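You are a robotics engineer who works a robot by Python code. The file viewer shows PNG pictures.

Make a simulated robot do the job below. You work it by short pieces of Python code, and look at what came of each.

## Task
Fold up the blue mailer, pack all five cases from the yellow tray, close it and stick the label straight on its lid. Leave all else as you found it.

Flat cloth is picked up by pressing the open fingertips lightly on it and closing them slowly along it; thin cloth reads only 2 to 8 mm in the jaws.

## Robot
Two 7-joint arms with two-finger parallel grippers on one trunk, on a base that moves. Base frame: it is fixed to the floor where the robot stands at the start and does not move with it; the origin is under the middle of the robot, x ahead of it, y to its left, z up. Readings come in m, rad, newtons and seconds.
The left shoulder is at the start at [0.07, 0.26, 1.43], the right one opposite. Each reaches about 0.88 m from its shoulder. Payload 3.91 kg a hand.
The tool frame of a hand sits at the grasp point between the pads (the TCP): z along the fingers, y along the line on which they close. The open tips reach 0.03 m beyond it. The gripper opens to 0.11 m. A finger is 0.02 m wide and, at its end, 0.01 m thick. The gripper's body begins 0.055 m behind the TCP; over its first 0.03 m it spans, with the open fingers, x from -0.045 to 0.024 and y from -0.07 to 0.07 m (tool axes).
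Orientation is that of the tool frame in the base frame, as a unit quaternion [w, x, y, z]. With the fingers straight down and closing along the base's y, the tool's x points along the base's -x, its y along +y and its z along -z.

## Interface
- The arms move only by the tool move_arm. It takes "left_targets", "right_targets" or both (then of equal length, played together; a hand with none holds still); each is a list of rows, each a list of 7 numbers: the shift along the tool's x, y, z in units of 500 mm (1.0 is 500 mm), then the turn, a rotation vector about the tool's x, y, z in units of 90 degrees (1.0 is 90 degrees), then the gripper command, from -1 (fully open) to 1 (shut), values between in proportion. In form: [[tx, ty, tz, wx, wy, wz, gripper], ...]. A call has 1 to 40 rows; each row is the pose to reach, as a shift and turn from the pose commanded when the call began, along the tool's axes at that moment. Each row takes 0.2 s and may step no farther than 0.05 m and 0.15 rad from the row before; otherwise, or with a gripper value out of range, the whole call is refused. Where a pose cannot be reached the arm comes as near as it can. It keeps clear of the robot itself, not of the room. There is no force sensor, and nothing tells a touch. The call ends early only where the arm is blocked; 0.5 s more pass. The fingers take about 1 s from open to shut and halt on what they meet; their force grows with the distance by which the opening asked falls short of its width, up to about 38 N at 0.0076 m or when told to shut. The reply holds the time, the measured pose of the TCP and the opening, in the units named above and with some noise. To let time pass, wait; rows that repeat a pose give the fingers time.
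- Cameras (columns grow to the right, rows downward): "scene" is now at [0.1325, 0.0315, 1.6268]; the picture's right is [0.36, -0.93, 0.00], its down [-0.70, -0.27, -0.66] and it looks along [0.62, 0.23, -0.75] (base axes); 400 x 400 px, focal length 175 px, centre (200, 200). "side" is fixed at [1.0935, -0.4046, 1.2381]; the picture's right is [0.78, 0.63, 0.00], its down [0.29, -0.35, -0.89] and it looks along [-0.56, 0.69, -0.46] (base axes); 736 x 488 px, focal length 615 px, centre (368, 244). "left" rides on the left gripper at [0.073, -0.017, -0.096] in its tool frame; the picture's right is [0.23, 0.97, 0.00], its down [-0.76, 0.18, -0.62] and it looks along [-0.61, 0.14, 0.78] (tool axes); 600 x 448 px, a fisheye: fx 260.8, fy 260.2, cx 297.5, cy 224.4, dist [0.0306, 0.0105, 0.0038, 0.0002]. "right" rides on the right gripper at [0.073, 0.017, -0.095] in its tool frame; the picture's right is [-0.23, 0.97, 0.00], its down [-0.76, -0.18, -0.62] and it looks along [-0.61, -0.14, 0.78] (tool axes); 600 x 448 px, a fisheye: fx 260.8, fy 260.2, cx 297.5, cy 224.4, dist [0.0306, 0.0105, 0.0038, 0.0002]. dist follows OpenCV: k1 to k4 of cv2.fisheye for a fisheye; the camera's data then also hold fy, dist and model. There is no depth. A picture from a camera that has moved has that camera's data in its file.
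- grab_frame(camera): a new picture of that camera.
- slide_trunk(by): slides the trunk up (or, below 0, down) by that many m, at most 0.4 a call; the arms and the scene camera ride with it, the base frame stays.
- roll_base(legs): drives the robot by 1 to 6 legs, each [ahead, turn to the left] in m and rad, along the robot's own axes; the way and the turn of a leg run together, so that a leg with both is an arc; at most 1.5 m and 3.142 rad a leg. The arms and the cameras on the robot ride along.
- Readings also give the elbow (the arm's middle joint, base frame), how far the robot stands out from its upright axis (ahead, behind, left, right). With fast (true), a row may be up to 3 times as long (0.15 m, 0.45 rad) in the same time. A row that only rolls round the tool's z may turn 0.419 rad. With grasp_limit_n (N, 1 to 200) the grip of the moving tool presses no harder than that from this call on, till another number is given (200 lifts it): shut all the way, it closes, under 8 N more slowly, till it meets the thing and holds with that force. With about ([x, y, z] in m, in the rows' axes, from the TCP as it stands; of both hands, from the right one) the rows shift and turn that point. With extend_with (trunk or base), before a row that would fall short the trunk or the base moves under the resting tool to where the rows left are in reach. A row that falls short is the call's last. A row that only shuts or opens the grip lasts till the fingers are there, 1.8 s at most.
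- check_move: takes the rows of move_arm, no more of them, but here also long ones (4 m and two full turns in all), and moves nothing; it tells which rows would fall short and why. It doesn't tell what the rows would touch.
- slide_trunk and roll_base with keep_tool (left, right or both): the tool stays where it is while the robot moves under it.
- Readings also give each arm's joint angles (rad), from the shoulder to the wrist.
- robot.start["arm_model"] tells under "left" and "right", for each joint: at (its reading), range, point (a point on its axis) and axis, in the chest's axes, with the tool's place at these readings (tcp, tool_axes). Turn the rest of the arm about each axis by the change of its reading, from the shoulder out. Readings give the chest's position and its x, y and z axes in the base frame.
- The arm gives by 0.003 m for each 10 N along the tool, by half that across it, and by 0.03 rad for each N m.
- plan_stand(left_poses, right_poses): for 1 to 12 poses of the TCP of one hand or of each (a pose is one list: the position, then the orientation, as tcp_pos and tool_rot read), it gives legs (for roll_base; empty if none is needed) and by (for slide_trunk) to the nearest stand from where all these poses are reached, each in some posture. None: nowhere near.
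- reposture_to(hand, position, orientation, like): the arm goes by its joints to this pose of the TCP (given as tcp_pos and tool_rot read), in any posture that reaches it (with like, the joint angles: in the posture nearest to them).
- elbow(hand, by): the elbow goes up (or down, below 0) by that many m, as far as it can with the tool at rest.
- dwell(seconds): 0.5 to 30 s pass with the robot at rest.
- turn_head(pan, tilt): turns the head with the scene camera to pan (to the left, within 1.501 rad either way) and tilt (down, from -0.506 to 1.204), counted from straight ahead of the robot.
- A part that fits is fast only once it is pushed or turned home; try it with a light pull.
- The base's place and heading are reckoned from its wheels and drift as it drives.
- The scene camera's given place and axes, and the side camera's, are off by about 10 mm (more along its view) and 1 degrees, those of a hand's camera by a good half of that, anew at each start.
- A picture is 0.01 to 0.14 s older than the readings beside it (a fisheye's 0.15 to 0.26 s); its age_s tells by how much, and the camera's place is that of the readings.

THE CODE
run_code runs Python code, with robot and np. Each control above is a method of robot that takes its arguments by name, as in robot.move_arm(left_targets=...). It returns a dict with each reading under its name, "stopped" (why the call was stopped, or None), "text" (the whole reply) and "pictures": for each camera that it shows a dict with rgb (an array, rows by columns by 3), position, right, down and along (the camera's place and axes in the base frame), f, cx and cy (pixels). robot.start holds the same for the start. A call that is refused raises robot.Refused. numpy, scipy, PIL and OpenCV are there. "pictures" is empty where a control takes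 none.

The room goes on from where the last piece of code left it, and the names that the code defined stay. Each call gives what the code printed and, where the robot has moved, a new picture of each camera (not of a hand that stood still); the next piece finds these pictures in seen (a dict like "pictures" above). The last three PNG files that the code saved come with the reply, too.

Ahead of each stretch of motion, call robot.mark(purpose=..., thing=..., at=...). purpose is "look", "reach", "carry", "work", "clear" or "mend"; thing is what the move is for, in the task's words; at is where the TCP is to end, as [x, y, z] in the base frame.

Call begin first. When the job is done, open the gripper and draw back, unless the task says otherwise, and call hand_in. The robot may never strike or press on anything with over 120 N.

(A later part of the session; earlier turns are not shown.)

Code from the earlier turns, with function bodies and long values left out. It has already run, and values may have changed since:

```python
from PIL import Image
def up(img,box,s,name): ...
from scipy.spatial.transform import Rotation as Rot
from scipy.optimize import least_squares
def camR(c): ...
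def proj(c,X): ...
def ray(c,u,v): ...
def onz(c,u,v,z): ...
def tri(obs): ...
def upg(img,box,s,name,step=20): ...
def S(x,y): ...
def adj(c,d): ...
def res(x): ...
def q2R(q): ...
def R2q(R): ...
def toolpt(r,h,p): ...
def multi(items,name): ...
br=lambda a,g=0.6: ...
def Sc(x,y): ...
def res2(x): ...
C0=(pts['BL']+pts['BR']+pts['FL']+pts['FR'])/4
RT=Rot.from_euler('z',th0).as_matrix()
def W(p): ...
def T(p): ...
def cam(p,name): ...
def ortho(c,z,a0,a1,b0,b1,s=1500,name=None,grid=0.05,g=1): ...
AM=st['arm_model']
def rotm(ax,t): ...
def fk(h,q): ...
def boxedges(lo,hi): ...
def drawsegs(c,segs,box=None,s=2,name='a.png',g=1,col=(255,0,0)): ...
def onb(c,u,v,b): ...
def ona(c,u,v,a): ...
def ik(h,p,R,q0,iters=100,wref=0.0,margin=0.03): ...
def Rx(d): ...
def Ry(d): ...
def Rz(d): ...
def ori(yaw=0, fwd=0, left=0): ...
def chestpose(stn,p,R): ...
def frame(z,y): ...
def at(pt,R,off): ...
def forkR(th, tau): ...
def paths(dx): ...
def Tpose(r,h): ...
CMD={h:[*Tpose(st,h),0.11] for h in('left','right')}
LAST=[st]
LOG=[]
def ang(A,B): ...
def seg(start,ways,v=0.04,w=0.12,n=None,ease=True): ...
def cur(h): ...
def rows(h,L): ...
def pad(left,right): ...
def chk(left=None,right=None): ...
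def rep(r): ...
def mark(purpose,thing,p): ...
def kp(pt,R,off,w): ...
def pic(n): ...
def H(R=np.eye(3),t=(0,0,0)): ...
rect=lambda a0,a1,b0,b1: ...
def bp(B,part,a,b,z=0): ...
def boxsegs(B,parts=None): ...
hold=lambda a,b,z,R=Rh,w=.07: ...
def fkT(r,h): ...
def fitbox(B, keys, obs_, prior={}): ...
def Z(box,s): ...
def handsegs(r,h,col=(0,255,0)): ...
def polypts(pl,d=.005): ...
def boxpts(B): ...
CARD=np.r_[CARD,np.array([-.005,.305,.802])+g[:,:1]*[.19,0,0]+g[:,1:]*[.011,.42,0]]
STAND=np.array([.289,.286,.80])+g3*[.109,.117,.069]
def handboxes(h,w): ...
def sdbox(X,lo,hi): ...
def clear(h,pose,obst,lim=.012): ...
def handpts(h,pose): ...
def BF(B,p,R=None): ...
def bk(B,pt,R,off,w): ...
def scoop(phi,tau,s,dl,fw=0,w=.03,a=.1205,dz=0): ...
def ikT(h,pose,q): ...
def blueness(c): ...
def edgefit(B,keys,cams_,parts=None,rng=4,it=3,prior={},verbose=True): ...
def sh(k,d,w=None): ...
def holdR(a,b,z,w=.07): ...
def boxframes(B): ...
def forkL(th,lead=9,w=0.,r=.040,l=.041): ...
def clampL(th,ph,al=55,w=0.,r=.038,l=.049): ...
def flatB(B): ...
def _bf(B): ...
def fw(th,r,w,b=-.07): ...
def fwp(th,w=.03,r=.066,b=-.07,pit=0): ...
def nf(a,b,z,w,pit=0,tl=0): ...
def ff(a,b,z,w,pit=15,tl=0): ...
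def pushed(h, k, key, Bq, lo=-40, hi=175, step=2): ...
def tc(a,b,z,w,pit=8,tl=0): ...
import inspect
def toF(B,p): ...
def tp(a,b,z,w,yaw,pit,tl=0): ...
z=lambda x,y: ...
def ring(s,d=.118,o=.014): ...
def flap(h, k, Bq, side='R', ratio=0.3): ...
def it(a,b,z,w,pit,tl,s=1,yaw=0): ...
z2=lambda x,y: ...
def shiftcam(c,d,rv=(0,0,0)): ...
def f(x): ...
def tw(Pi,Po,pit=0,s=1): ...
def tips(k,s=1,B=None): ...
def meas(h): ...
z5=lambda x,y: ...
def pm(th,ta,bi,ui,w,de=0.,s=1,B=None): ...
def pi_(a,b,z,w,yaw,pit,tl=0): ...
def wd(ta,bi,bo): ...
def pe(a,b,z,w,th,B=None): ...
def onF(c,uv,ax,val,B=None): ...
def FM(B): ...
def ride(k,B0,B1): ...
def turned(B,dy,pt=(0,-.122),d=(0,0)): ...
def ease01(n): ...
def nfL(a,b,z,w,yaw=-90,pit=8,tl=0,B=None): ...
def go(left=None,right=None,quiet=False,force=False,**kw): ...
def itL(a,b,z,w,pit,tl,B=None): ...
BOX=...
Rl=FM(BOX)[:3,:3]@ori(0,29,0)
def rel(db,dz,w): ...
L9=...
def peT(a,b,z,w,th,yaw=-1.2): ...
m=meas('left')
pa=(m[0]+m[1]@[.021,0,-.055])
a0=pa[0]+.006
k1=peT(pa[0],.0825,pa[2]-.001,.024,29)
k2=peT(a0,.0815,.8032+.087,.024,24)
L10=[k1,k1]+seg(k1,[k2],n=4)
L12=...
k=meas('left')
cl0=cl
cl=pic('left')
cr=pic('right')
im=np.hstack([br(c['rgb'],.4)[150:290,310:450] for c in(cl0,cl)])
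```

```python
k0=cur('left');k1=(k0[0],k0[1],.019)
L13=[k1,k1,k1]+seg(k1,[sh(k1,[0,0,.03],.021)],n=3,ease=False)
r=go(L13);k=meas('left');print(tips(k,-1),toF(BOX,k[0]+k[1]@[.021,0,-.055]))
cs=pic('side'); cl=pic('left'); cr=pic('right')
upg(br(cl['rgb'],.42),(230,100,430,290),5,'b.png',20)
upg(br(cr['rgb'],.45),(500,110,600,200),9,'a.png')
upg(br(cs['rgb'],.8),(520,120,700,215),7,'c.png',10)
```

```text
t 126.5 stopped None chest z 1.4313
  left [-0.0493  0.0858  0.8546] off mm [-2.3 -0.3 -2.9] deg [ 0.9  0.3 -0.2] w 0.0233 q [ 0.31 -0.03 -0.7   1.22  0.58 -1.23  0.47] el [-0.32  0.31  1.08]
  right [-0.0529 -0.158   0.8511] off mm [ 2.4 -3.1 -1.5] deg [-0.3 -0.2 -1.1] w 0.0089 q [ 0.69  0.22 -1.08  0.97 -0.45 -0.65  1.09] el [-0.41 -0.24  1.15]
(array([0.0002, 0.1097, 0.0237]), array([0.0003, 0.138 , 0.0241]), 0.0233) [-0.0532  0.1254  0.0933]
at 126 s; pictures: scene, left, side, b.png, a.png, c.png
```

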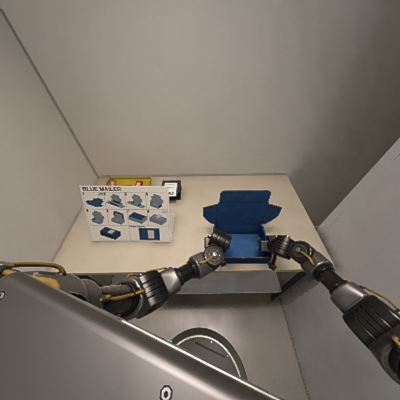

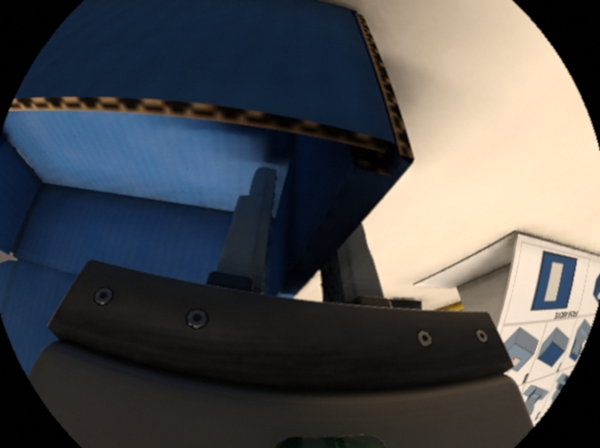

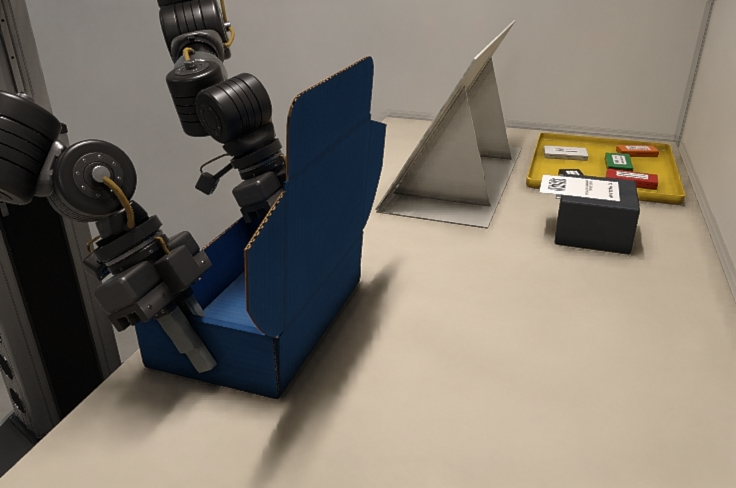

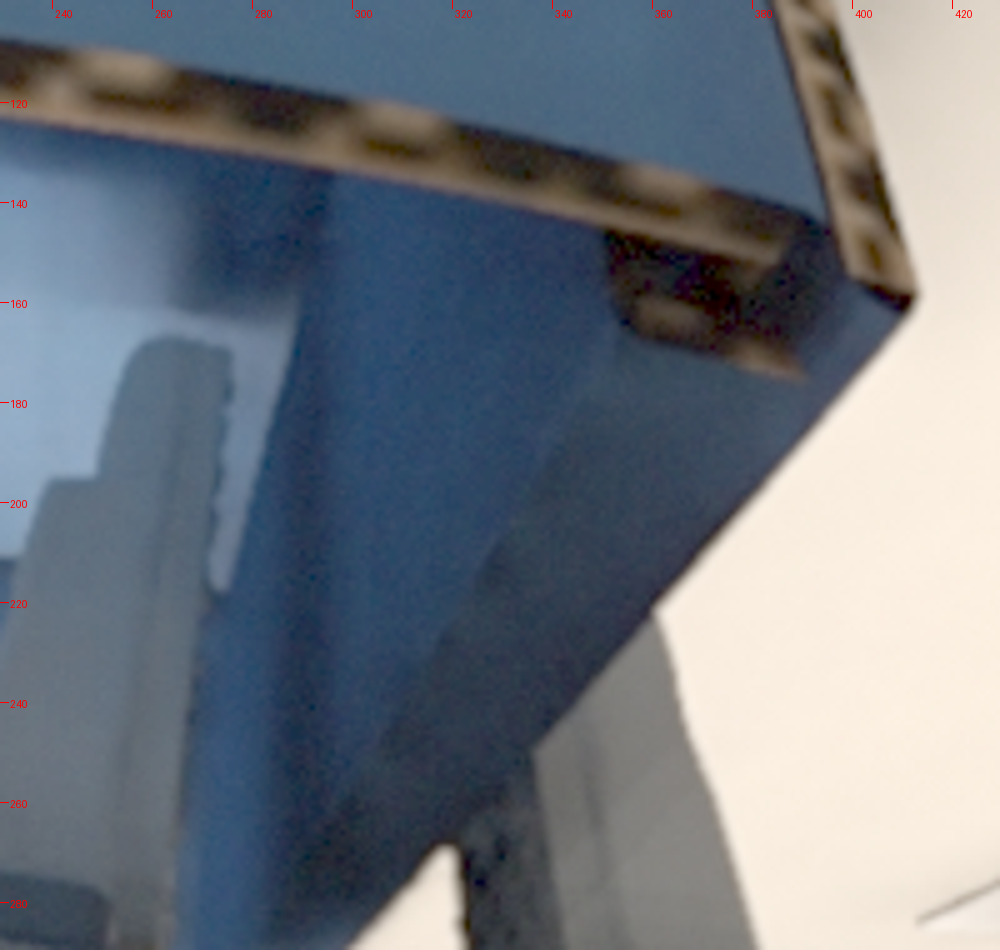

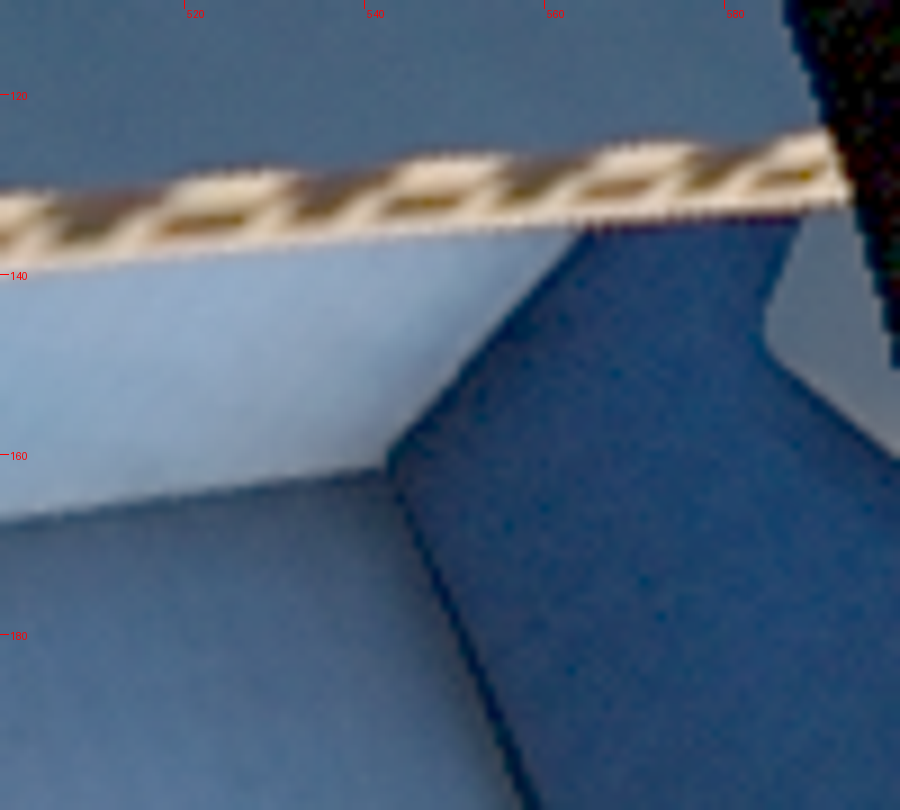

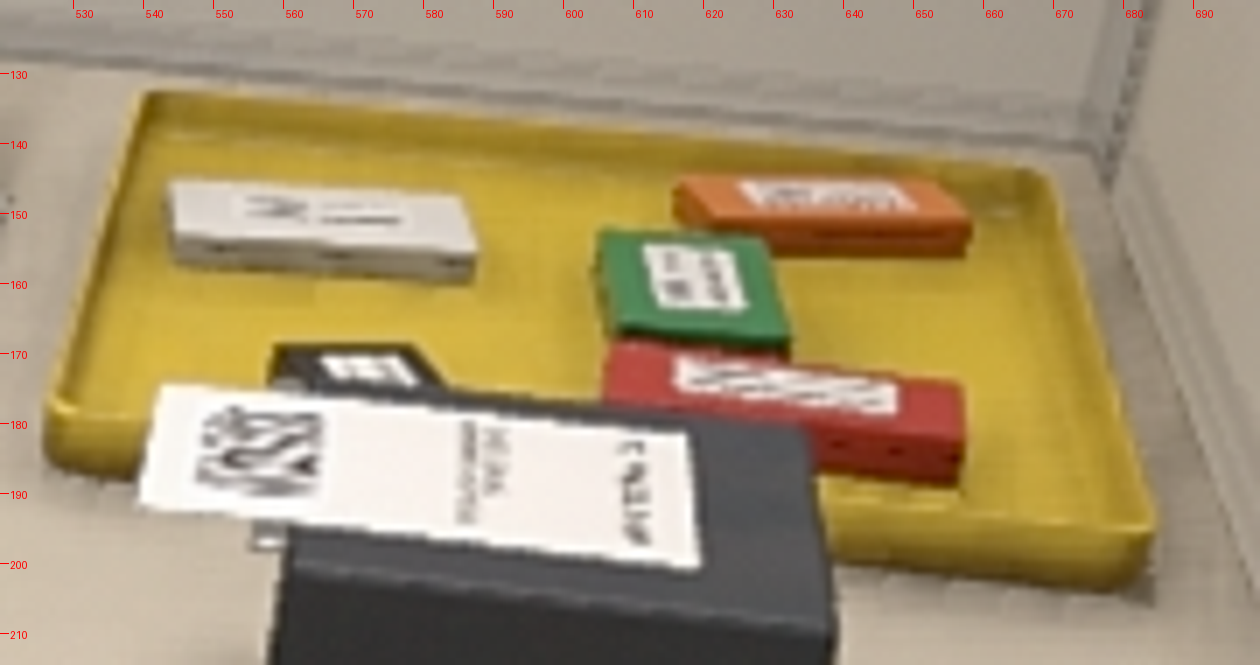

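```python
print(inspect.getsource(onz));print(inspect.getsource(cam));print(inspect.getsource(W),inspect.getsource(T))
z7=lambda x,y:(520+x/7-.5,120+y/7-.5)
def onT(c,uv,z):
    d=RT.T@ray(c,*uv);o=T(np.array(c['position']));return o+d*(z-o[2])/d[2]
for n,zt,P in(('white',.813,[(168,180),(462,192),(478,256),(172,238)]),('orange',.814,[(678,178),(925,180),(972,228),(705,225)]),('green',.814,[(598,230),(765,236),(792,338),(610,328)]),('red',.817,[(612,340),(962,380),(965,445),(600,400)]),('black',.815,[(275,345),(412,345),(447,388),(270,385)]),('tray',.82,[(142,92),(1048,168),(1155,525),(50,402)])):
    X=np.array([onT(cs,z7(*p),zt) for p in P]);print(n,np.round(X[:,:2],3).tolist(),np.round(X.mean(0),3),np.round(np.linalg.norm(X-np.roll(X,1,0),axis=1),3))
for n,t,b in(('white',(478,256),(475,283)),('red',(965,445),(960,487)),('orange',(972,228),(965,256)),('tray',(1155,525),(1145,595))):
    Pb=onT(cs,z7(*b),.803 if n!='tray' else .8);d=RT.T@ray(cs,*z7(*t));o=T(np.array(cs['position']));s_=np.linalg.norm((Pb-o)[:2])/np.linalg.norm(d[:2]);print(n,'top z',round((o+d*s_)[2],4))
BOX.update(sL=90,iL=180,eFL=90,eBL=90)
BOX=edgefit(BOX,['a','b','yaw','B','lid'],[cs],parts=['B','lid','tuck','wL','wR','sR','floor'],rng=5)
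```

```text
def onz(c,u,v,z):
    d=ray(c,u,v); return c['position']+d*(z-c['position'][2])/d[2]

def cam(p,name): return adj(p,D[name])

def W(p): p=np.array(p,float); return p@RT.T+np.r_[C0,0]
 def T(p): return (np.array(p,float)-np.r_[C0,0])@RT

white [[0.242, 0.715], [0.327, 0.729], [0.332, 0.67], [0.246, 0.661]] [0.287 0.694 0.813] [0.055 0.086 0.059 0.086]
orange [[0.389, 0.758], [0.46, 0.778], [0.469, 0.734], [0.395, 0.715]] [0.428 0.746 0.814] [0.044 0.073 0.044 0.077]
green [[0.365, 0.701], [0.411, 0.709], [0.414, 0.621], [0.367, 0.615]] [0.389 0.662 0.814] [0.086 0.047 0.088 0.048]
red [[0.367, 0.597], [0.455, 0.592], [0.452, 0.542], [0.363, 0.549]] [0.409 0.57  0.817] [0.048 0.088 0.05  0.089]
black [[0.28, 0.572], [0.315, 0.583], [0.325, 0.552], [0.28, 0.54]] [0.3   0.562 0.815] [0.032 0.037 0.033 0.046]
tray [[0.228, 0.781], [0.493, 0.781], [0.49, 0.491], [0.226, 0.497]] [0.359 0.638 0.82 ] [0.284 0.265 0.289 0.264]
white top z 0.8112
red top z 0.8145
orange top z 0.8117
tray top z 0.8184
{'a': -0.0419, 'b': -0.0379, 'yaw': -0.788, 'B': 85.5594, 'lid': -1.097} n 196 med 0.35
at 126 s; pictures: none, as the robot has not moved
```

```python
t,Q,ps,ax=fk('left',np.zeros(7));print(np.round(t,4));print(np.round(Q,2));print(np.round(ps,4));print(np.round(ax,3));print(AM['left']['range'])
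print(np.round(CARD.min(0),3),np.round(CARD.max(0),3),len(CARD))
def swivel(h,q):
    t,Q,ps,ax=fk(h,q);S,E,Wr=ps[1],ps[3],ps[5];u=(Wr-S)/np.linalg.norm(Wr-S);e=E-S-u*((E-S)@u);d=np.array([0,0,-1.]);d-=u*(d@u);d/=np.linalg.norm(d)
    return np.degrees(np.arctan2(np.cross(d,e)@u,d@e)),np.linalg.norm(Wr-S)
for i,(rr,c) in enumerate(LOG):
    if i%3==0: print(i,[ (np.round(swivel(h,np.array(rr[h+'_joint angles'])),2).tolist(),np.round(rr[h+'_joint angles'],1).tolist()) for h in('left','right')])
Image.fromarray(br(cs['rgb'],.6)[0:260,120:320]).resize((800,1040),Image.BICUBIC).save('a.png')
sc=pic('scene'); upg(br(sc['rgb'],.7),(60,200,300,360),5,'c.png')
```

```text
[ 0.07    0.2601 -0.8779]
[[-1. -0.  0.]
 [-0.  1. -0.]
 [-0. -0. -1.]]
[[ 0.0698  0.1877  0.0001]
 [ 0.0698  0.2601  0.0001]
 [ 0.0698  0.2601 -0.1134]
 [ 0.1009  0.26   -0.3783]
 [ 0.0699  0.26   -0.6104]
 [ 0.0699  0.2601 -0.6879]
 [ 0.0699  0.2601 -0.7429]]
[[ 0. -1. -0.]
 [ 1.  0.  0.]
 [-0. -0.  1.]
 [ 0. -1.  0.]
 [ 1.  0.  0.]
 [ 0. -1.  0.]
 [-0.  0.  1.]]
[[-1.1519  2.9671]
 [-0.4014  2.5656]
 [-2.5656  2.5656]
 [ 0.0349  2.5133]
 [-1.4661  1.4661]
 [-2.0071  2.0071]
 [-3.002   3.002 ]]
[-0.008  0.305  0.8  ] [0.196 0.725 1.063] 4000
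0 [([-9.46, 0.64], [0.5, -0.1, -0.1, 1.0, 0.2, -1.5, 0.2]), ([-10.07, 0.67], [0.5, -0.2, -0.6, 0.6, 0.0, -0.4, 0.2])]
3 [([-12.49, 0.67], [0.6, -0.1, 0.1, 0.7, 0.1, -1.3, 0.2]), ([-13.08, 0.61], [0.2, 0.0, -0.5, 1.2, -0.0, -0.6, 0.2])]
6 [([-29.09, 0.59], [0.3, -0.2, 0.9, 1.1, -1.1, -0.9, 0.6]), ([-13.65, 0.55], [-0.0, 0.2, -0.6, 1.5, 0.0, -0.7, 0.2])]
9 [([0.18, 0.59], [0.2, -0.0, 0.4, 1.1, -1.1, -0.7, -0.1]), ([-9.47, 0.6], [0.1, 0.0, -0.6, 1.2, 0.1, -0.6, 0.2])]
12 [([19.88, 0.63], [0.6, 0.1, 0.3, 0.7, -1.3, -1.1, 0.2]), ([-9.42, 0.59], [0.1, 0.0, -0.6, 1.3, 0.1, -0.6, 0.2])]
15 [([8.65, 0.57], [0.3, -0.0, -0.9, 1.3, 1.0, -1.1, 0.3]), ([-9.43, 0.59], [0.1, 0.0, -0.6, 1.3, 0.1, -0.6, 0.2])]
18 [([5.32, 0.61], [0.3, -0.1, -0.7, 1.1, 0.5, -1.3, 0.8]), ([2.26, 0.65], [-0.0, 0.0, -0.8, 0.7, 0.8, 0.8, -0.9])]
21 [([5.05, 0.61], [0.3, -0.1, -0.7, 1.1, 0.6, -1.3, 0.8]), ([2.36, 0.54], [0.2, -0.1, -0.1, 1.5, -0.7, -1.7, -1.0])]
24 [([5.37, 0.61], [0.3, -0.1, -0.7, 1.1, 0.6, -1.3, 0.8]), ([-12.52, 0.62], [0.4, -0.1, -0.4, 1.1, -0.4, -1.4, -1.0])]
27 [([5.31, 0.61], [0.3, -0.1, -0.7, 1.1, 0.6, -1.3, 0.8]), ([6.67, 0.5], [-0.2, -0.1, 0.1, 1.7, -0.3, -0.6, -0.1])]
30 [([5.18, 0.61], [0.3, -0.1, -0.7, 1.1, 0.6, -1.3, 0.8]), ([-61.86, 0.58], [0.7, 0.3, -0.8, 1.1, -1.2, -0.5, 1.6])]
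33 [([5.16, 0.61], [0.3, -0.1, -0.7, 1.1, 0.6, -1.3, 0.8]), ([-49.56, 0.59], [0.2, 0.3, -1.3, 1.2, 0.9, 0.0, 1.3])]
36 [([5.18, 0.61], [0.3, -0.1, -0.7, 1.1, 0.6, -1.3, 0.8]), ([-62.82, 0.55], [0.4, 0.5, -1.4, 1.4, 0.6, -0.6, 0.9])]
39 [([4.82, 0.62], [0.3, -0.1, -0.7, 1.1, 0.5, -1.3, 0.8]), ([-59.81, 0.58], [0.5, 0.4, -1.1, 1.3, -0.4, -0.8, 1.2])]
42 [([5.01, 0.61], [0.3, -0.1, -0.7, 1.1, 0.6, -1.3, 0.8]), ([-59.37, 0.57], [0.5, 0.4, -1.1, 1.4, -0.4, -0.9, 1.2])]
45 [([2.1, 0.59], [0.2, -0.1, -0.5, 1.3, -0.1, -1.5, -0.7]), ([-63.95, 0.57], [0.6, 0.4, -1.1, 1.4, -0.4, -0.8, 1.2])]
48 [([-17.37, 0.59], [-0.2, 0.0, -0.9, 1.1, 1.1, -0.2, 0.5]), ([-63.82, 0.57], [0.6, 0.4, -1.1, 1.4, -0.4, -0.8, 1.2])]
51 [([4.01, 0.54], [0.1, 0.0, -0.5, 1.5, 0.4, -1.0, 0.6]), ([-62.37, 0.63], [0.7, 0.2, -1.1, 1.0, -0.4, -0.6, 1.1])]
54 [([15.89, 0.57], [0.3, 0.0, -0.8, 1.3, 0.7, -1.3, 0.5]), ([-62.16, 0.63], [0.7, 0.2, -1.1, 1.0, -0.5, -0.6, 1.1])]
57 [([6.86, 0.61], [0.3, -0.1, -0.7, 1.1, 0.5, -1.2, 0.5]), ([-62.51, 0.64], [0.7, 0.2, -1.1, 0.9, -0.4, -0.6, 1.1])]
at 126 s; pictures: a.png, c.png
```

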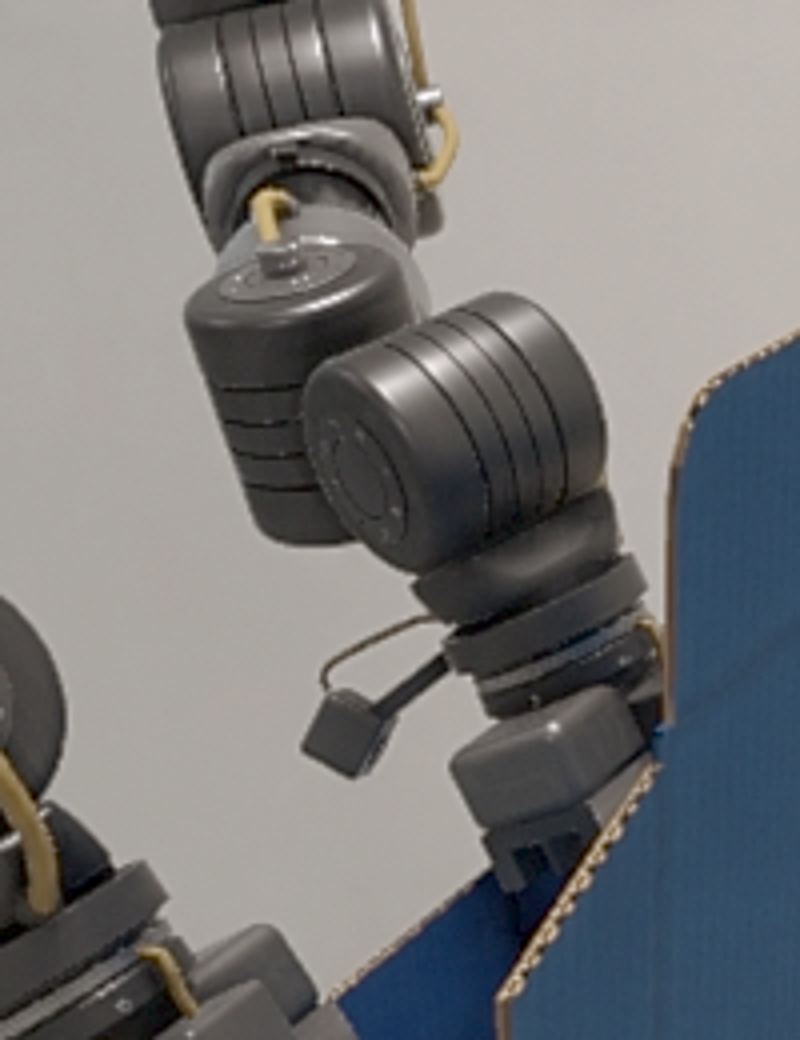

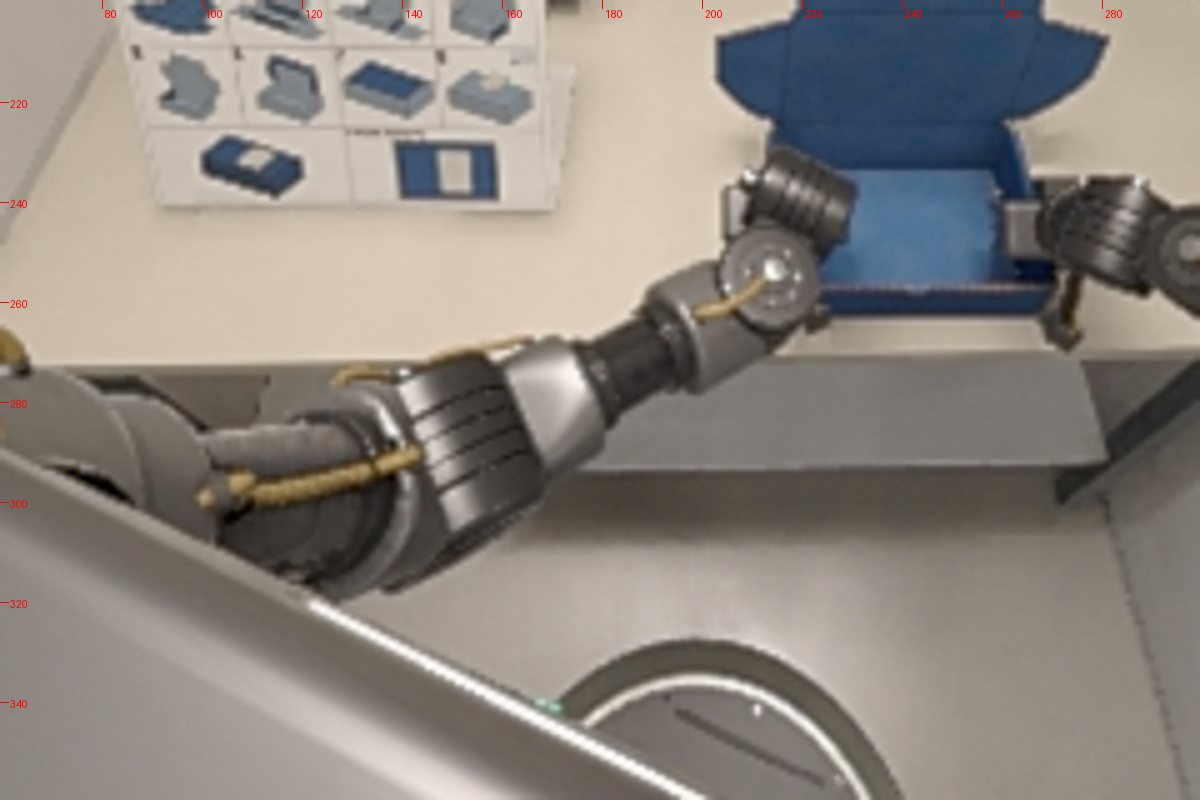

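```python
from scipy.spatial import cKDTree
import time
def chestT(a,b,hd,z=1.43): return np.array([a,b,z]),Rz(hd)
def chest_now(r=None):
    r=r or LAST[0];return T(np.array(r['chest position'])),RT.T@np.array(r['chest axes']).T
def sdcyl(X,c,ax,rad,hl):
    d=X-c;l=d@ax;rr=np.linalg.norm(d-l[:,None]*ax,axis=1);u=np.c_[rr-rad,np.abs(l)-hl]
    return np.linalg.norm(np.maximum(u,0),axis=1)+np.minimum(u.max(1),0)
def sdcap(X,p,q,rad):
    v=q-p;t=np.clip((X-p)@v/(v@v),0,1);return np.linalg.norm(X-p-t[:,None]*v,axis=1)-rad
def armgeo(h,q,ch):
    t,Q,ps,ax=fk(h,q);return ps@ch[1].T+ch[0],ax@ch[1].T
def armclear(h,q,ch,X):
    P,A=armgeo(h,q,ch)
    d={'up':sdcap(X,P[1],P[3],.055).min(),'el':sdcyl(X,P[3],A[3],.055,.062).min(),'fore':sdcap(X,P[3],P[4],.043).min(),'j5':sdcyl(X,P[4],A[4],.042,.062).min(),'j6':sdcyl(X,P[5],A[5],.042,.055).min()}
    k=min(d,key=d.get);return d[k],k
def ikc(h,pose,ch,q0,**kw): return ik(h,ch[1].T@(pose[0]-ch[0]),ch[1].T@pose[1],np.array(q0,float),**kw)
def iksw(h,pose,ch,sw,q0,margin=.06):
    m=AM[h];p=ch[1].T@(pose[0]-ch[0]);R=ch[1].T@pose[1];lo=m['range'][:,0]+margin;hi=m['range'][:,1]-margin
    def f(q):
        t,Q,ps,ax=fk(h,q);return np.r_[t-p,.25*Rot.from_matrix(Q@R.T).as_rotvec(),.0004*(swivel(h,q)[0]-sw)]
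    s=least_squares(f,np.clip(q0,lo+1e-3,hi-1e-3),bounds=(lo,hi),max_nfev=40);return s.x,np.linalg.norm(s.fun[:6])
CARDs=CARD[::4]
CASES={'white':(.287,.699,7,.086,.056),'orange':(.428,.752,14,.075,.044),'green':(.389,.665,92,.087,.047),'red':(.409,.575,-4,.088,.049),'black':(.298,.55,97,.075,.04)}
def gpose(n,yaw,pit,w=.07):
    c=CASES[n];R=Rz(yaw)@ori(0,pit);return kp([c[0],c[1],.806],R,[0,0,.03],w)
t0=time.time()
for st in((-.40,.38,-45),(-.40,.45,-45),(-.40,.45,-60)):
    ch=chestT(*st);print(st,np.round(ch[0]+ch[1]@[.07,.26,0],3))
    for n,yw,pt in(('white',7,0),('white',7,12),('orange',14,30),('green',2,15),('red',-4,15),('black',7,0),('black',7,10)):
        k=gpose(n,yw,pt);o=[]
        for sw in(0,30,60,-30,-60):
            q,e=iksw('left',k,ch,sw,[.6,.6,.5,.9,0,-1,0]);d=armclear('left',q,ch,CARDs)
            o.append('%d:%s%.0f%s'%(swivel('left',q)[0],d[1],d[0]*1000,'!' if e>.002 else ''))
            if sw==60:qq=q
        print('  ',n,pt,o,np.round(qq,2))
print(time.time()-t0)
```

```text
(-0.4, 0.38, -45) [-0.167  0.514  1.43 ]
   white 0 ['0:fore-38', '29:fore-30', '59:fore7', '-29:fore-15', '-59:fore25'] [ 0.02  0.73  0.7   0.71 -1.05 -0.97  1.02]
   white 12 ['0:fore-36', '29:fore-36', '59:fore-11', '-29:fore-35', '-59:fore-1'] [-0.2   0.64  0.67  1.05 -0.92 -0.83  1.13]
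   orange 30 ['0:fore-9', '30:fore-2', '60:fore7', '-30:fore4', '-60:fore19'] [ 0.23  0.76  0.63  0.32 -0.32 -0.44  0.48]
   green 15 ['0:fore-18', '29:fore-9', '59:fore18', '-29:fore-2', '-59:fore32'] [ 0.19  0.75  0.47  0.57 -0.68 -0.73  0.75]
   red 15 ['0:fore-15', '29:fore-0', '59:fore31', '-29:fore3', '-59:fore36'] [ 0.34  0.7   0.25  0.55 -0.65 -0.73  0.79]
   black 0 ['0:fore-34', '29:fore-28', '59:fore11', '-29:fore-18', '-59:fore15'] [ 0.19  0.67  0.3   0.85 -1.15 -0.95  1.48]
   black 10 ['0:fore-36', '29:fore-34', '59:fore-11', '-29:fore-36', '-59:fore-4'] [ 0.01  0.66  0.26  1.13 -0.98 -0.93  1.54]
(-0.4, 0.45, -45) [-0.167  0.584  1.43 ]
   white 0 ['0:fore-41', '29:fore-22', '59:fore18', '-29:fore-24', '-59:fore17'] [ 0.06  0.7   0.52  0.84 -1.14 -0.96  1.3 ]
   white 12 ['0:fore-35', '29:fore-26', '59:fore2', '-29:fore-35', '-59:fore-7'] [-0.15  0.64  0.49  1.17 -0.93 -0.89  1.34]
   orange 30 ['0:fore-29', '29:fore-24', '59:fore4', '-29:fore-18', '-59:fore9'] [ 0.12  0.73  0.28  0.65 -0.36 -0.55  0.98]
   green 15 ['0:fore-33', '29:fore-14', '59:fore15', '-29:fore-14', '-59:fore24'] [ 0.21  0.71  0.27  0.71 -0.71 -0.76  1.01]
   red 15 ['0:fore-15', '29:fore-1', '59:fore31', '-29:fore-0', '-59:fore31'] [ 0.41  0.66  0.07  0.6  -0.65 -0.76  0.97]
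   black 0 ['0:fore-41', '29:fore-24', '59:fore14', '-29:fore-27', '-59:fore13'] [ 0.31  0.63  0.11  0.85 -1.15 -0.95  1.63]
   black 10 ['0:fore-34', '29:fore-36', '59:fore-5', '-29:fore-36', '-59:fore-9'] [ 0.14  0.64  0.05  1.13 -0.98 -0.95  1.7 ]
(-0.4, 0.45, -60) [-0.14   0.519  1.43 ]
   white 0 ['0:fore-35', '29:fore-29', '59:fore9', '-29:fore-17', '-59:fore24'] [-0.28  0.64  1.04  0.86 -1.16 -0.95  1.18]
   white 12 ['0:fore-35', '29:fore-36', '59:fore-9', '-29:fore-41', '-59:fore0'] [-0.43  0.5   0.98  1.18 -0.95 -0.86  1.2 ]
   orange 30 ['0:fore-31', '29:fore-28', '59:fore-3', '-29:fore-15', '-59:fore16'] [-0.24  0.7   0.84  0.67 -0.41 -0.5   0.87]
   green 15 ['0:fore-31', '29:fore-23', '59:fore12', '-29:fore-15', '-59:fore29'] [-0.18  0.7   0.81  0.79 -0.77 -0.75  0.94]
   red 15 ['0:fore-31', '29:fore-12', '59:fore22', '-29:fore-10', '-59:el29'] [-0.03  0.73  0.58  0.78 -0.75 -0.76  1.  ]
   black 0 ['0:fore-36', '29:fore-27', '59:fore7', '-29:fore-24', '-59:fore14'] [-0.09  0.66  0.63  0.99 -1.23 -0.95  1.63]
   black 10 ['0:fore-35', '29:fore-37', '59:fore-13', '-29:fore-33', '-59:fore-6'] [-0.24  0.59  0.59  1.25 -1.02 -0.95  1.63]
3.613250970840454
at 126 s; pictures: none, as the robot has not moved
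```

```python
def sweep(h,k,ch,q0,sws):
    out=[];q=np.array(q0,float)
    for sw in sws:
        q,e=iksw(h,k,ch,sw,q);out.append((swivel(h,q)[0],armclear(h,q,ch,CARDs),e,q.copy()))
    return out
for st in((-.40,.40,-45),(-.40,.45,-60),(-.40,.5,-75)):
    ch=chestT(*st);print(st,np.round(ch[0]+ch[1]@[.07,.26,0],3))
    for n,yw,pt in(('white',7,0),('orange',14,25),('green',2,10),('red',-4,10),('black',7,0)):
        o=sweep('left',gpose(n,yw,pt),ch,[.1,.7,.5,.8,-1,-.9,1],(60,80,100,120,140,160))
        print('  ',n,pt,['%d:%s%.0f%s'%(s,d[1],d[0]*1000,'!' if e>.002 else '') for s,d,e,q in o],np.round(o[3][3],2))
    for yw,pt in((-30,10),(-45,10)):
        k=kp([-.02,.02,.808],Rz(yw)@ori(0,pt),[0,0,.03],.06)
        o=sweep('left',k,ch,[.5,.3,-.8,1.2,-.5,-1,0],(30,60,80,100,120))
        print('   box',yw,['%d:%.0f%s'%(s,d[0]*1000,'!' if e>.002 else '') for s,d,e,q in o],np.round(o[2][3],2))
```

```text
(-0.4, 0.4, -45) [-0.167  0.534  1.43 ]
   white 0 ['60:fore11', '79:fore32', '99:fore51', '119:fore68', '139:j669', '159:j552'] [ 0.12  1.06 -0.49  0.82 -0.97 -0.15  1.84]
   orange 25 ['60:fore21', '80:fore25', '100:fore28', '120:fore31', '140:fore34', '160:fore37'] [ 0.36  0.79  0.61  0.18 -0.3  -0.5   0.41]
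   green 10 ['60:fore32', '80:fore46', '100:fore57', '120:fore66', '140:fore72', '160:fore78'] [ 0.44  0.83  0.04  0.25 -0.76 -0.54  0.92]
   red 10 ['60:fore45', '80:fore57', '100:fore66', '120:el71', '140:el76', '159:el83'] [ 0.59  0.73  0.02  0.21 -0.67 -0.64  0.78]
   black 0 ['59:fore11', '79:fore37', '99:fore64', '119:j684', '139:j577', '159:j566'] [ 0.56  0.99 -1.09  0.96 -0.94 -0.16  2.26]
   box -30 ['30:132', '59:136', '79:161', '99:170', '119:171'] [ 0.83 -0.15 -1.28  0.62 -0.89 -0.8   2.18]
   box -45 ['30:126', '59:127', '79:151', '99:152', '119:161'] [ 0.84 -0.11 -1.32  0.68 -0.9  -0.74  1.97]
(-0.4, 0.45, -60) [-0.14   0.519  1.43 ]
   white 0 ['59:fore9', '79:fore33', '99:fore55', '119:fore72', '139:j669', '159:j557'] [-0.51  1.01  0.13  0.97 -0.94 -0.16  1.9 ]
   orange 25 ['60:fore14', '79:fore31', '99:fore47', '119:fore60', '139:fore71', '159:j577'] [-0.23  0.98 -0.06  0.53 -0.49 -0.11  1.73]
   green 10 ['60:fore28', '79:fore50', '99:el64', '119:el84', '139:fore105', '159:j5101'] [-0.11  1.03 -0.13  0.62 -0.81 -0.14  1.65]
   red 10 ['60:el38', '79:el46', '99:el62', '119:el85', '139:el111', '159:j5120'] [ 0.19  1.01 -0.44  0.58 -0.83 -0.16  1.67]
   black 0 ['59:fore7', '79:fore37', '99:el65', '119:j683', '139:j582', '159:j572'] [-0.04  1.11 -0.48  1.12 -0.91 -0.2   2.32]
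   box -30 ['29:106', '59:113', '79:134', '99:134', '119:158'] [ 0.83  0.07 -1.21  0.76 -0.97 -0.8   2.39]
   box -45 ['29:101', '59:105', '79:122', '99:122', '119:154'] [ 0.83  0.11 -1.24  0.83 -0.96 -0.76  2.15]
(-0.4, 0.5, -75) [-0.131  0.5    1.43 ]
   white 0 ['59:fore7', '79:fore31', '99:fore53', '119:fore71', '139:j670', '159:j557'] [-0.83  0.81  0.53  0.97 -0.94 -0.16  1.86]
   orange 25 ['60:fore14', '79:fore31', '99:fore46', '119:fore60', '139:fore71', '159:j577'] [-0.61  0.86  0.4   0.53 -0.49 -0.09  1.69]
   green 10 ['60:fore27', '79:fore49', '99:el64', '119:el85', '139:fore107', '159:j5102'] [-0.56  0.93  0.37  0.66 -0.8  -0.13  1.65]
   red 10 ['60:el36', '79:el44', '99:el62', '119:el90', '139:el118', '159:j5121'] [-0.34  1.01  0.1   0.67 -0.8  -0.14  1.73]
   black 0 ['59:fore6', '79:fore35', '99:el66', '119:j684', '139:j583', '159:j574'] [-0.6   1.01  0.14  1.15 -0.9  -0.22  2.3 ]
   box -30 ['29:91', '59:98', '79:113', '99:118', '113:143'] [ 0.78  0.31 -1.08  0.89 -1.03 -0.81  2.52]
   box -45 ['29:87', '59:90', '79:102', '99:109', '119:158'] [ 0.77  0.34 -1.1   0.95 -1.   -0.77  2.27]
at 126 s; pictures: none, as the robot has not moved
```

```python
BOXN={**BOX,'a':.02,'b':.04,'yaw':-50.}
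def boxlerp(B0,B1,x,pt=(-.05,-.122)):
    c0,c1=BF(B0,[*pt,0]),BF(B1,[*pt,0]);return turned(B0,(B1['yaw']-B0['yaw'])*x,pt,(c1-c0)[:2]*x)
l0=cur('left');R0=cur('right')
PL=(np.array([-.20,.27,.99]),Rz(-21)@ori(0,35),.06)
Ll=seg(l0,[sh(l0,[-.008,0,.045],.03),sh(l0,[-.04,.02,.10],.04),PL],v=.04)
n=11;Bs=[boxlerp(BOX,BOXN,x) for x in ease01(n)]
Rr=[R0]*4+[ride(R0,BOX,b) for b in Bs]
Bs=[BOX]*4+Bs
Ll2,Rr2=pad(Ll,Rr)
for kl,kr,b in zip(Ll2,Rr2,Bs): print(np.round(kl[0],3),np.round(kr[0],3),clear('left',kl,{**boxpts(b),'R':handpts('right',kr)},.03))
re=Rr[-1];ro=(re[0],re[1],.03)
PR=(np.array([-.30,-.12,.99]),Rz(-21)@ori(0,35),.03)
Rr3=[ro,ro]+seg(ro,[sh(ro,[-.006,.006,.05]),sh(ro,[-.04,.01,.105]),PR],v=.04)
for k in Rr3: print(np.round(k[0],3),clear('right',k,{**boxpts(BOXN),'L':handpts('left',PL)},.02))
_=chk(Ll,Rr+Rr3)
print([np.round(BF(BOXN,[a,b,0]),3) for a in(-.083,.083) for b in(-.127,.127)])
```

```text
[-0.05   0.086  0.879] [-0.055 -0.155  0.853] ['eFL:f+ 15', 'eFL:f- 10', 'eFL:F+ 15', 'eFL:F- 11', 'eBL:f+ 15', 'eBL:f- 11', 'eBL:F+ 22', 'eBL:F- 19', 'sL:f+ 12', 'sL:f- 13', 'sL:F+ 12', 'sL:F- 13', 'iL:f+ 17', 'iL:f- 9', 'iL:F+ 17', 'iL:F- 9']
[-0.06   0.088  0.917] [-0.055 -0.155  0.853] ['eFL:f+ 25', 'eFL:f- 20', 'sL:f+ 18', 'sL:f- 17', 'iL:f+ 23', 'iL:f- 12']
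[-0.079  0.1    0.95 ] [-0.055 -0.155  0.853] []
[-0.105  0.123  0.968] [-0.055 -0.155  0.853] []
[-0.13   0.153  0.978] [-0.056 -0.152  0.853] []
[-0.152  0.185  0.984] [-0.056 -0.144  0.853] []
[-0.172  0.219  0.988] [-0.057 -0.132  0.853] []
[-0.192  0.254  0.99 ] [-0.059 -0.117  0.853] []
[-0.2   0.27  0.99] [-0.062 -0.1    0.853] []
[-0.2   0.27  0.99] [-0.065 -0.083  0.853] []
[-0.2   0.27  0.99] [-0.068 -0.066  0.853] []
[-0.2   0.27  0.99] [-0.071 -0.051  0.853] []
[-0.2   0.27  0.99] [-0.074 -0.038  0.853] []
[-0.2   0.27  0.99] [-0.077 -0.029  0.853] []
[-0.2   0.27  0.99] [-0.077 -0.026  0.853] []
[-0.077 -0.026  0.853] ['floor:f+ 20', 'eFR:body 11', 'eFR:f+ 19', 'eFR:f- 10', 'eFR:F+ 19', 'eFR:F- 10', 'eBR:f+ 20', 'eBR:f- 10', 'eBR:F- 13', 'sR:body 9', 'sR:f- 7', 'sR:F- 7', 'iR:body 9', 'iR:f+ 17', 'iR:f- 12', 'iR:F+ 17', 'iR:F- 12']
[-0.077 -0.026  0.853] ['floor:f+ 20', 'eFR:body 11', 'eFR:f+ 19', 'eFR:f- 10', 'eFR:F+ 19', 'eFR:F- 10', 'eBR:f+ 20', 'eBR:f- 10', 'eBR:F- 13', 'sR:body 9', 'sR:f- 7', 'sR:F- 7', 'iR:body 9', 'iR:f+ 17', 'iR:f- 12', 'iR:F+ 17', 'iR:F- 12']
[-0.079 -0.024  0.873] ['eFR:f- 9', 'eFR:F- 10', 'eBR:f- 9', 'eBR:F- 18', 'sR:f- 6', 'sR:F- 6', 'iR:f+ 18', 'iR:f- 11', 'iR:F+ 18', 'iR:F- 11']
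[-0.085 -0.02   0.909] ['eFR:f+ 20', 'eFR:f- 15', 'sR:f- 9', 'iR:f+ 16', 'iR:f- 14']
[-0.101 -0.017  0.942] []
[-0.131 -0.017  0.963] []
[-0.165 -0.028  0.975] []
[-0.197 -0.045  0.982] []
[-0.228 -0.065  0.986] []
[-0.258 -0.087  0.989] []
[-0.287 -0.109  0.99 ] []
[-0.3  -0.12  0.99] []
check: every row is in reach
[array([-0.131,  0.022,  0.803]), array([0.064, 0.185, 0.803]), array([-0.024, -0.105,  0.803]), array([0.171, 0.058, 0.803])]
at 126 s; pictures: scene, side
```

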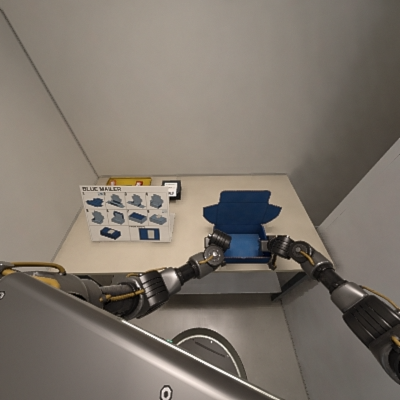

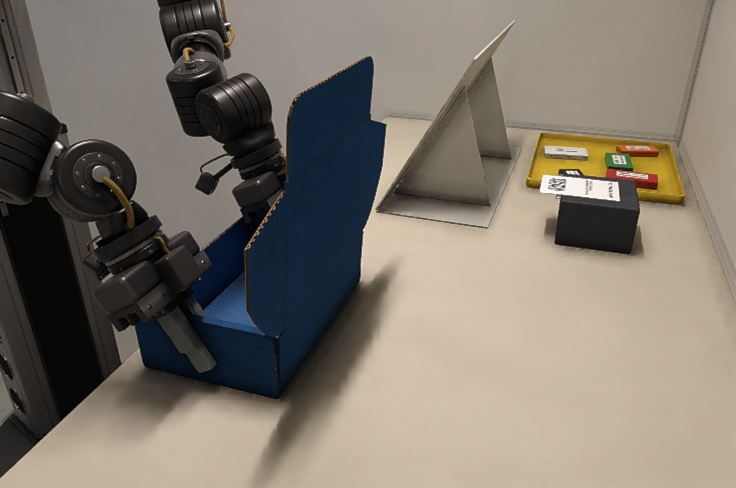

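```python
mark('carry','blue mailer: turn it toward the packing stand',Rr[-1][0])
r=go(Ll,Rr+[ro],quiet=True)
mark('clear','blue mailer',PR[0])
r=go(None,Rr3[1:])
cs=pic('side')
BOX=edgefit(BOXN,['a','b','yaw','B','lid'],[cs],parts=['B','lid','tuck','wL','wR','sR','floor'],rng=7)
BOX=edgefit(BOX,['a','b','yaw','B','lid'],[cs],parts=['B','lid','tuck','wL','wR','sR','floor'],rng=3)
drawsegs(cs,boxsegs(BOX),(120,20,520,400),2.6,'a.png',.7)
```

```text
t 133.6 stopped None chest z 1.4302
  left [-0.2008  0.2665  0.9914] off mm [-0.8 -3.5  1.4] deg [ 1.2  0.  -0.1] w 0.0603 q [ 1.01  0.76 -2.13  2.37 -0.2  -1.54  2.16] el [-0.13  0.53  1.26]
  right [-0.2982 -0.1166  0.988 ] off mm [ 1.8  3.4 -2. ] deg [-0.2 -0.1 -1.4] w 0.0297 q [ 0.56  0.67 -1.48  2.23 -0.09 -1.58  1.61] el [-0.54 -0.35  1.16]
{'a': 0.0282, 'b': 0.0402, 'yaw': -49.3918, 'B': 85.8255, 'lid': -1.3983} n 270 med 0.4
{'a': 0.0283, 'b': 0.0403, 'yaw': -49.363, 'B': 85.9298, 'lid': -1.5293} n 262 med 0.37
at 134 s; pictures: scene, right, left, side, a.png
```

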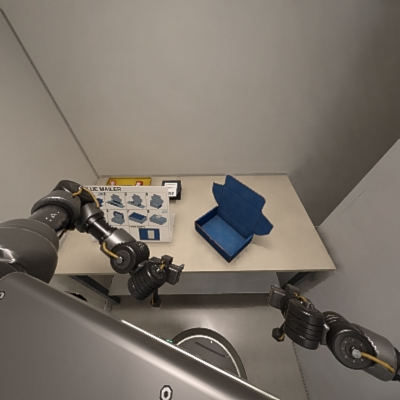

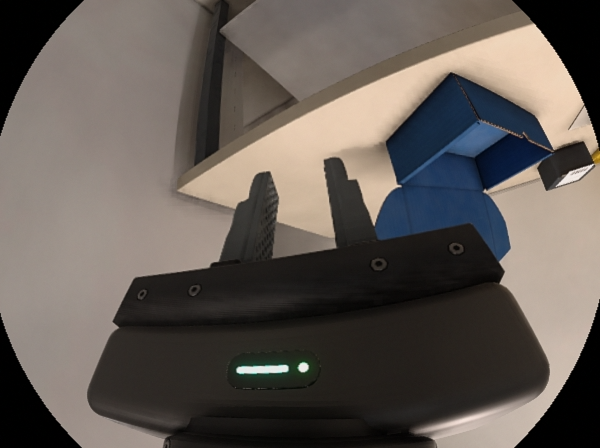

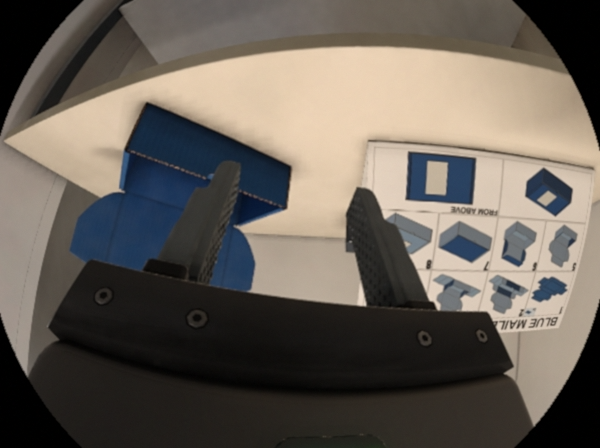

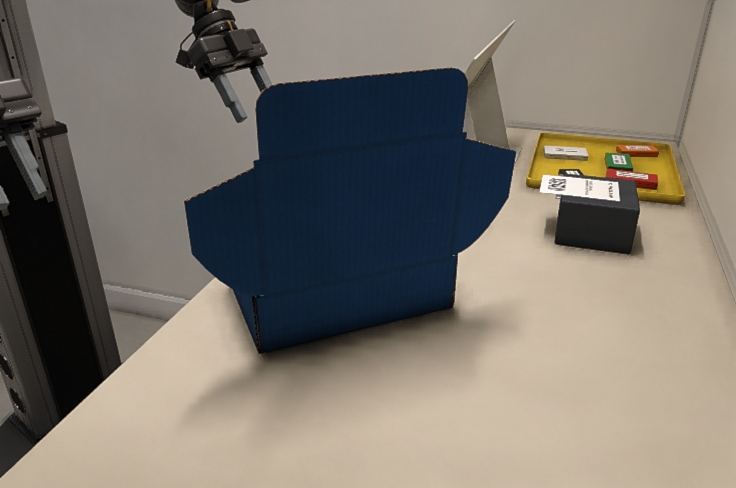

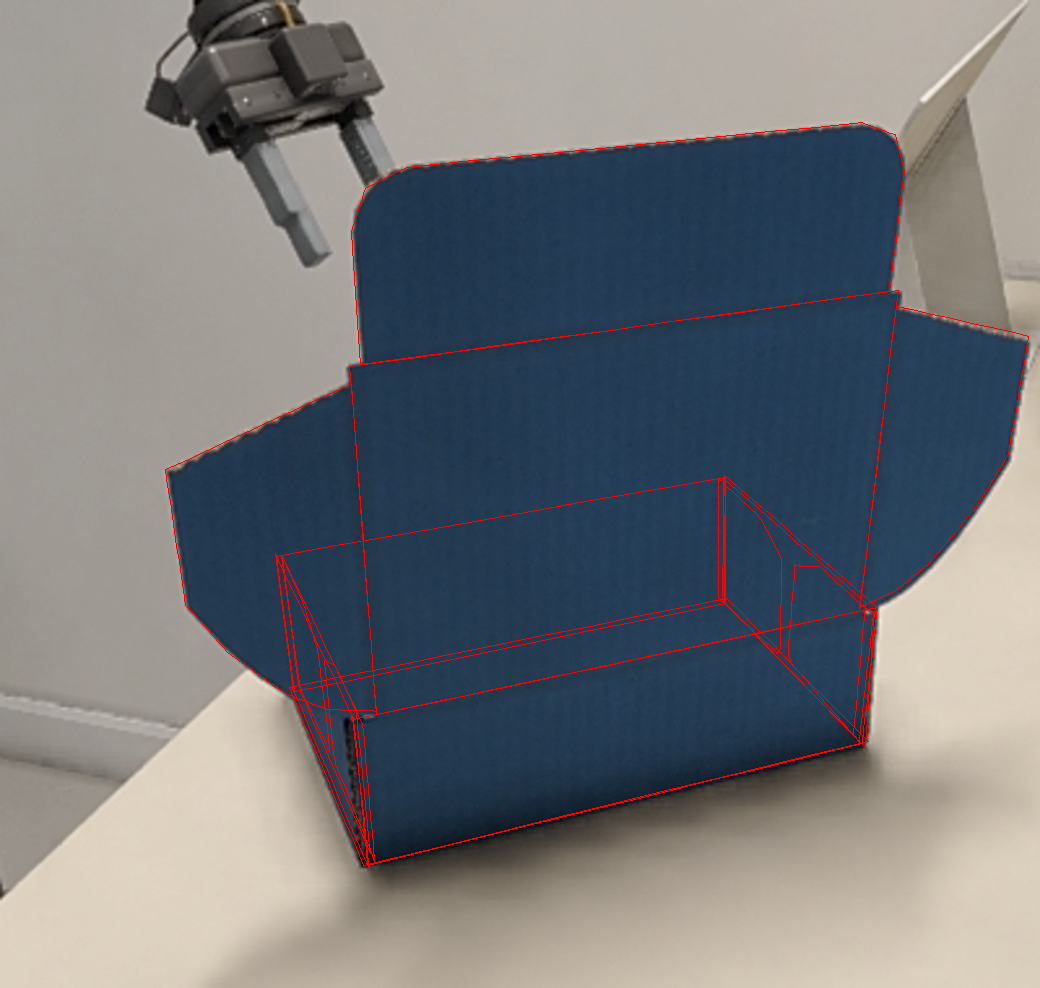

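```python
r=LAST[0];ch0=chest_now();x,y,hd=r['robot x, y, heading'];b0=T([x,y,0])[:2];h0=np.degrees(hd)-np.degrees(np.arctan2(RT[1,0],RT[0,0]));print(b0,h0,ch0[0])
tgt=np.array([-.415,.49]);ht=-62.
d=tgt-b0;hb=np.degrees(np.arctan2(-d[1],-d[0]));D_=np.linalg.norm(d);legs=[[0,float(np.radians(hb-h0))],[-float(D_),0],[0,float(np.radians(ht-hb))]];print(legs)
OB=np.concatenate([CARDs,STAND[::3]]+[v[::4] for v in boxpts(BOX).values()])
def sweepbase(path):
    worst={}
    for pos,hh in path:
        Q=Rz(hh-h0);o=np.r_[b0,0];mv=lambda p:Q@(p-o)+np.r_[pos,0]
        ch=(mv(ch0[0]),Q@ch0[1])
        for h in('left','right'):
            q=np.array(r[h+'_joint angles']);dd=armclear(h,q,ch,OB)[0];k=cur(h);HP=handpts(h,(mv(k[0]),Q@k[1],k[2]))[::7]
            dh=cKDTree(OB).query(HP)[0].min();P,_=armgeo(h,q,ch)
            for n,v in((h+' arm',dd),(h+' hand',dh),(h+' wall',min(P[:,1].min()+.5,.87-P[:,1].max())-.07),(h+' back a',P[:,0].min())): worst[n]=min(worst.get(n,9),round(v,3))
    return worst
path=[(b0,hh) for hh in np.linspace(h0,hb,12)]+[(b0+d*t,hb) for t in np.linspace(0,1,6)]+[(tgt,hh) for hh in np.linspace(hb,ht,10)]
print(sweepbase(path))
cl=pic('left');cr=pic('right')
print('shelf front',[np.round(onT(cl,uv,zz),3) for uv in((150,50),(480,45)) for zz in(.15,.25)])
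print('back',[np.round(onT(cs,uv,0),2) for uv in((105,305),(170,322),(2,470))])
```

```text
[-0.5948  0.174 ] -21.297757735377868 [-0.5936  0.1745  1.4302]
[[0, -1.7163924790863532], [-0.36353640006936366, 0], [0, 1.0060043386243038]]
{'left arm': np.float64(0.105), 'left hand': np.float64(0.089), 'left wall': np.float64(0.087), 'left back a': np.float64(-0.524), 'right arm': np.float64(0.322), 'right hand': np.float64(0.22), 'right wall': np.float64(0.077), 'right back a': np.float64(-1.122)}
shelf front [array([ 0.135, -0.507,  0.15 ]), array([ 0.084, -0.416,  0.25 ]), array([0.227, 0.771, 0.15 ]), array([0.166, 0.716, 0.25 ])]
back [array([-1.24,  0.91,  0.  ]), array([-0.95,  0.89,  0.  ]), array([-0.97,  0.18,  0.  ])]
at 134 s; pictures: none, as the robot has not moved
```

```python
SIDE_T={'position':T(np.array(cs['position'])),**{k:RT.T@np.array(cs[k]) for k in('right','down','along')}}
RT0,C00=RT.copy(),np.array(C0).copy()
def basepose(r): x,y,hd=r['robot x, y, heading'];return T([x,y,0]),RT.T@Rz(np.degrees(hd))
def carry_cmd(r0,r1):
    p0,Q0=basepose(r0);p1,Q1=basepose(r1);Q=Q1@Q0.T
    for h in CMD: CMD[h]=[Q@(CMD[h][0]-p0)+p1,Q@CMD[h][1],CMD[h][2]]
mark('reach','cases in the yellow tray',[-.04,.30,.99])
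r0=LAST[0];r=robot.roll_base(legs=legs);LAST[0]=r;carry_cmd(r0,r);rep(r);print(r['text'][-500:]);print(basepose(r)[0],np.degrees(np.arctan2(basepose(r)[1][1,0],basepose(r)[1][0,0])))
cs=pic('side');cl=pic('left');cr=pic('right')
drawsegs(cl,boxsegs(BOX),None,2,'b.png',.7)
drawsegs(cr,boxsegs(BOX),None,2,'c.png',.7)
drawsegs(cs,handsegs(r,'left')+handsegs(r,'right'),(0,0,560,300),2,'a.png',.7)
```

```text
t 142.7 stopped None chest z 1.4311
  left [-0.0618  0.2928  0.9921] off mm [-6.8 -2.4  2.1] deg [ 0.9 -0.7 -0.3] w 0.0603 q [ 1.01  0.76 -2.13  2.37 -0.2  -1.54  2.15] el [0.17 0.44 1.26]
  right [-0.3887  0.0691  0.988 ] off mm [-2.3  2.5 -2. ] deg [-0.2  0.3 -1. ] w 0.0297 q [ 0.55  0.67 -1.48  2.23 -0.09 -1.57  1.59] el [-0.73  0.05  1.16]
89, -0.0238, 0.988]
right_tool_rot: [0.28, 0.34, 0.891, -0.11]
right_gripper_width: 0.0297
right_joint angles: [0.552, 0.672, -1.475, 2.231, -0.087, -1.567, 1.59]
right_elbow: [-0.0805, -0.1614, 1.1645]
trunk travel left (down, up): [-0.941, -0.001]
robot x, y, heading: [0.0548, 0.3515, -0.719]
stands out: [0.406, 0.284, 0.579, 0.539]
chest position: [0.0514, 0.3514, 1.4311]
chest axes: [[0.7516, -0.6597, -0.0002], [0.6597, 0.7516, 0.0005], [-0.0002, -0.0005, 1.0]]
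head pan, tilt: [0.365, 0.852]
[-0.4158  0.4819  0.    ] -62.3215358667448
at 143 s; pictures: scene, right, left, side, b.png, c.png, a.png
```

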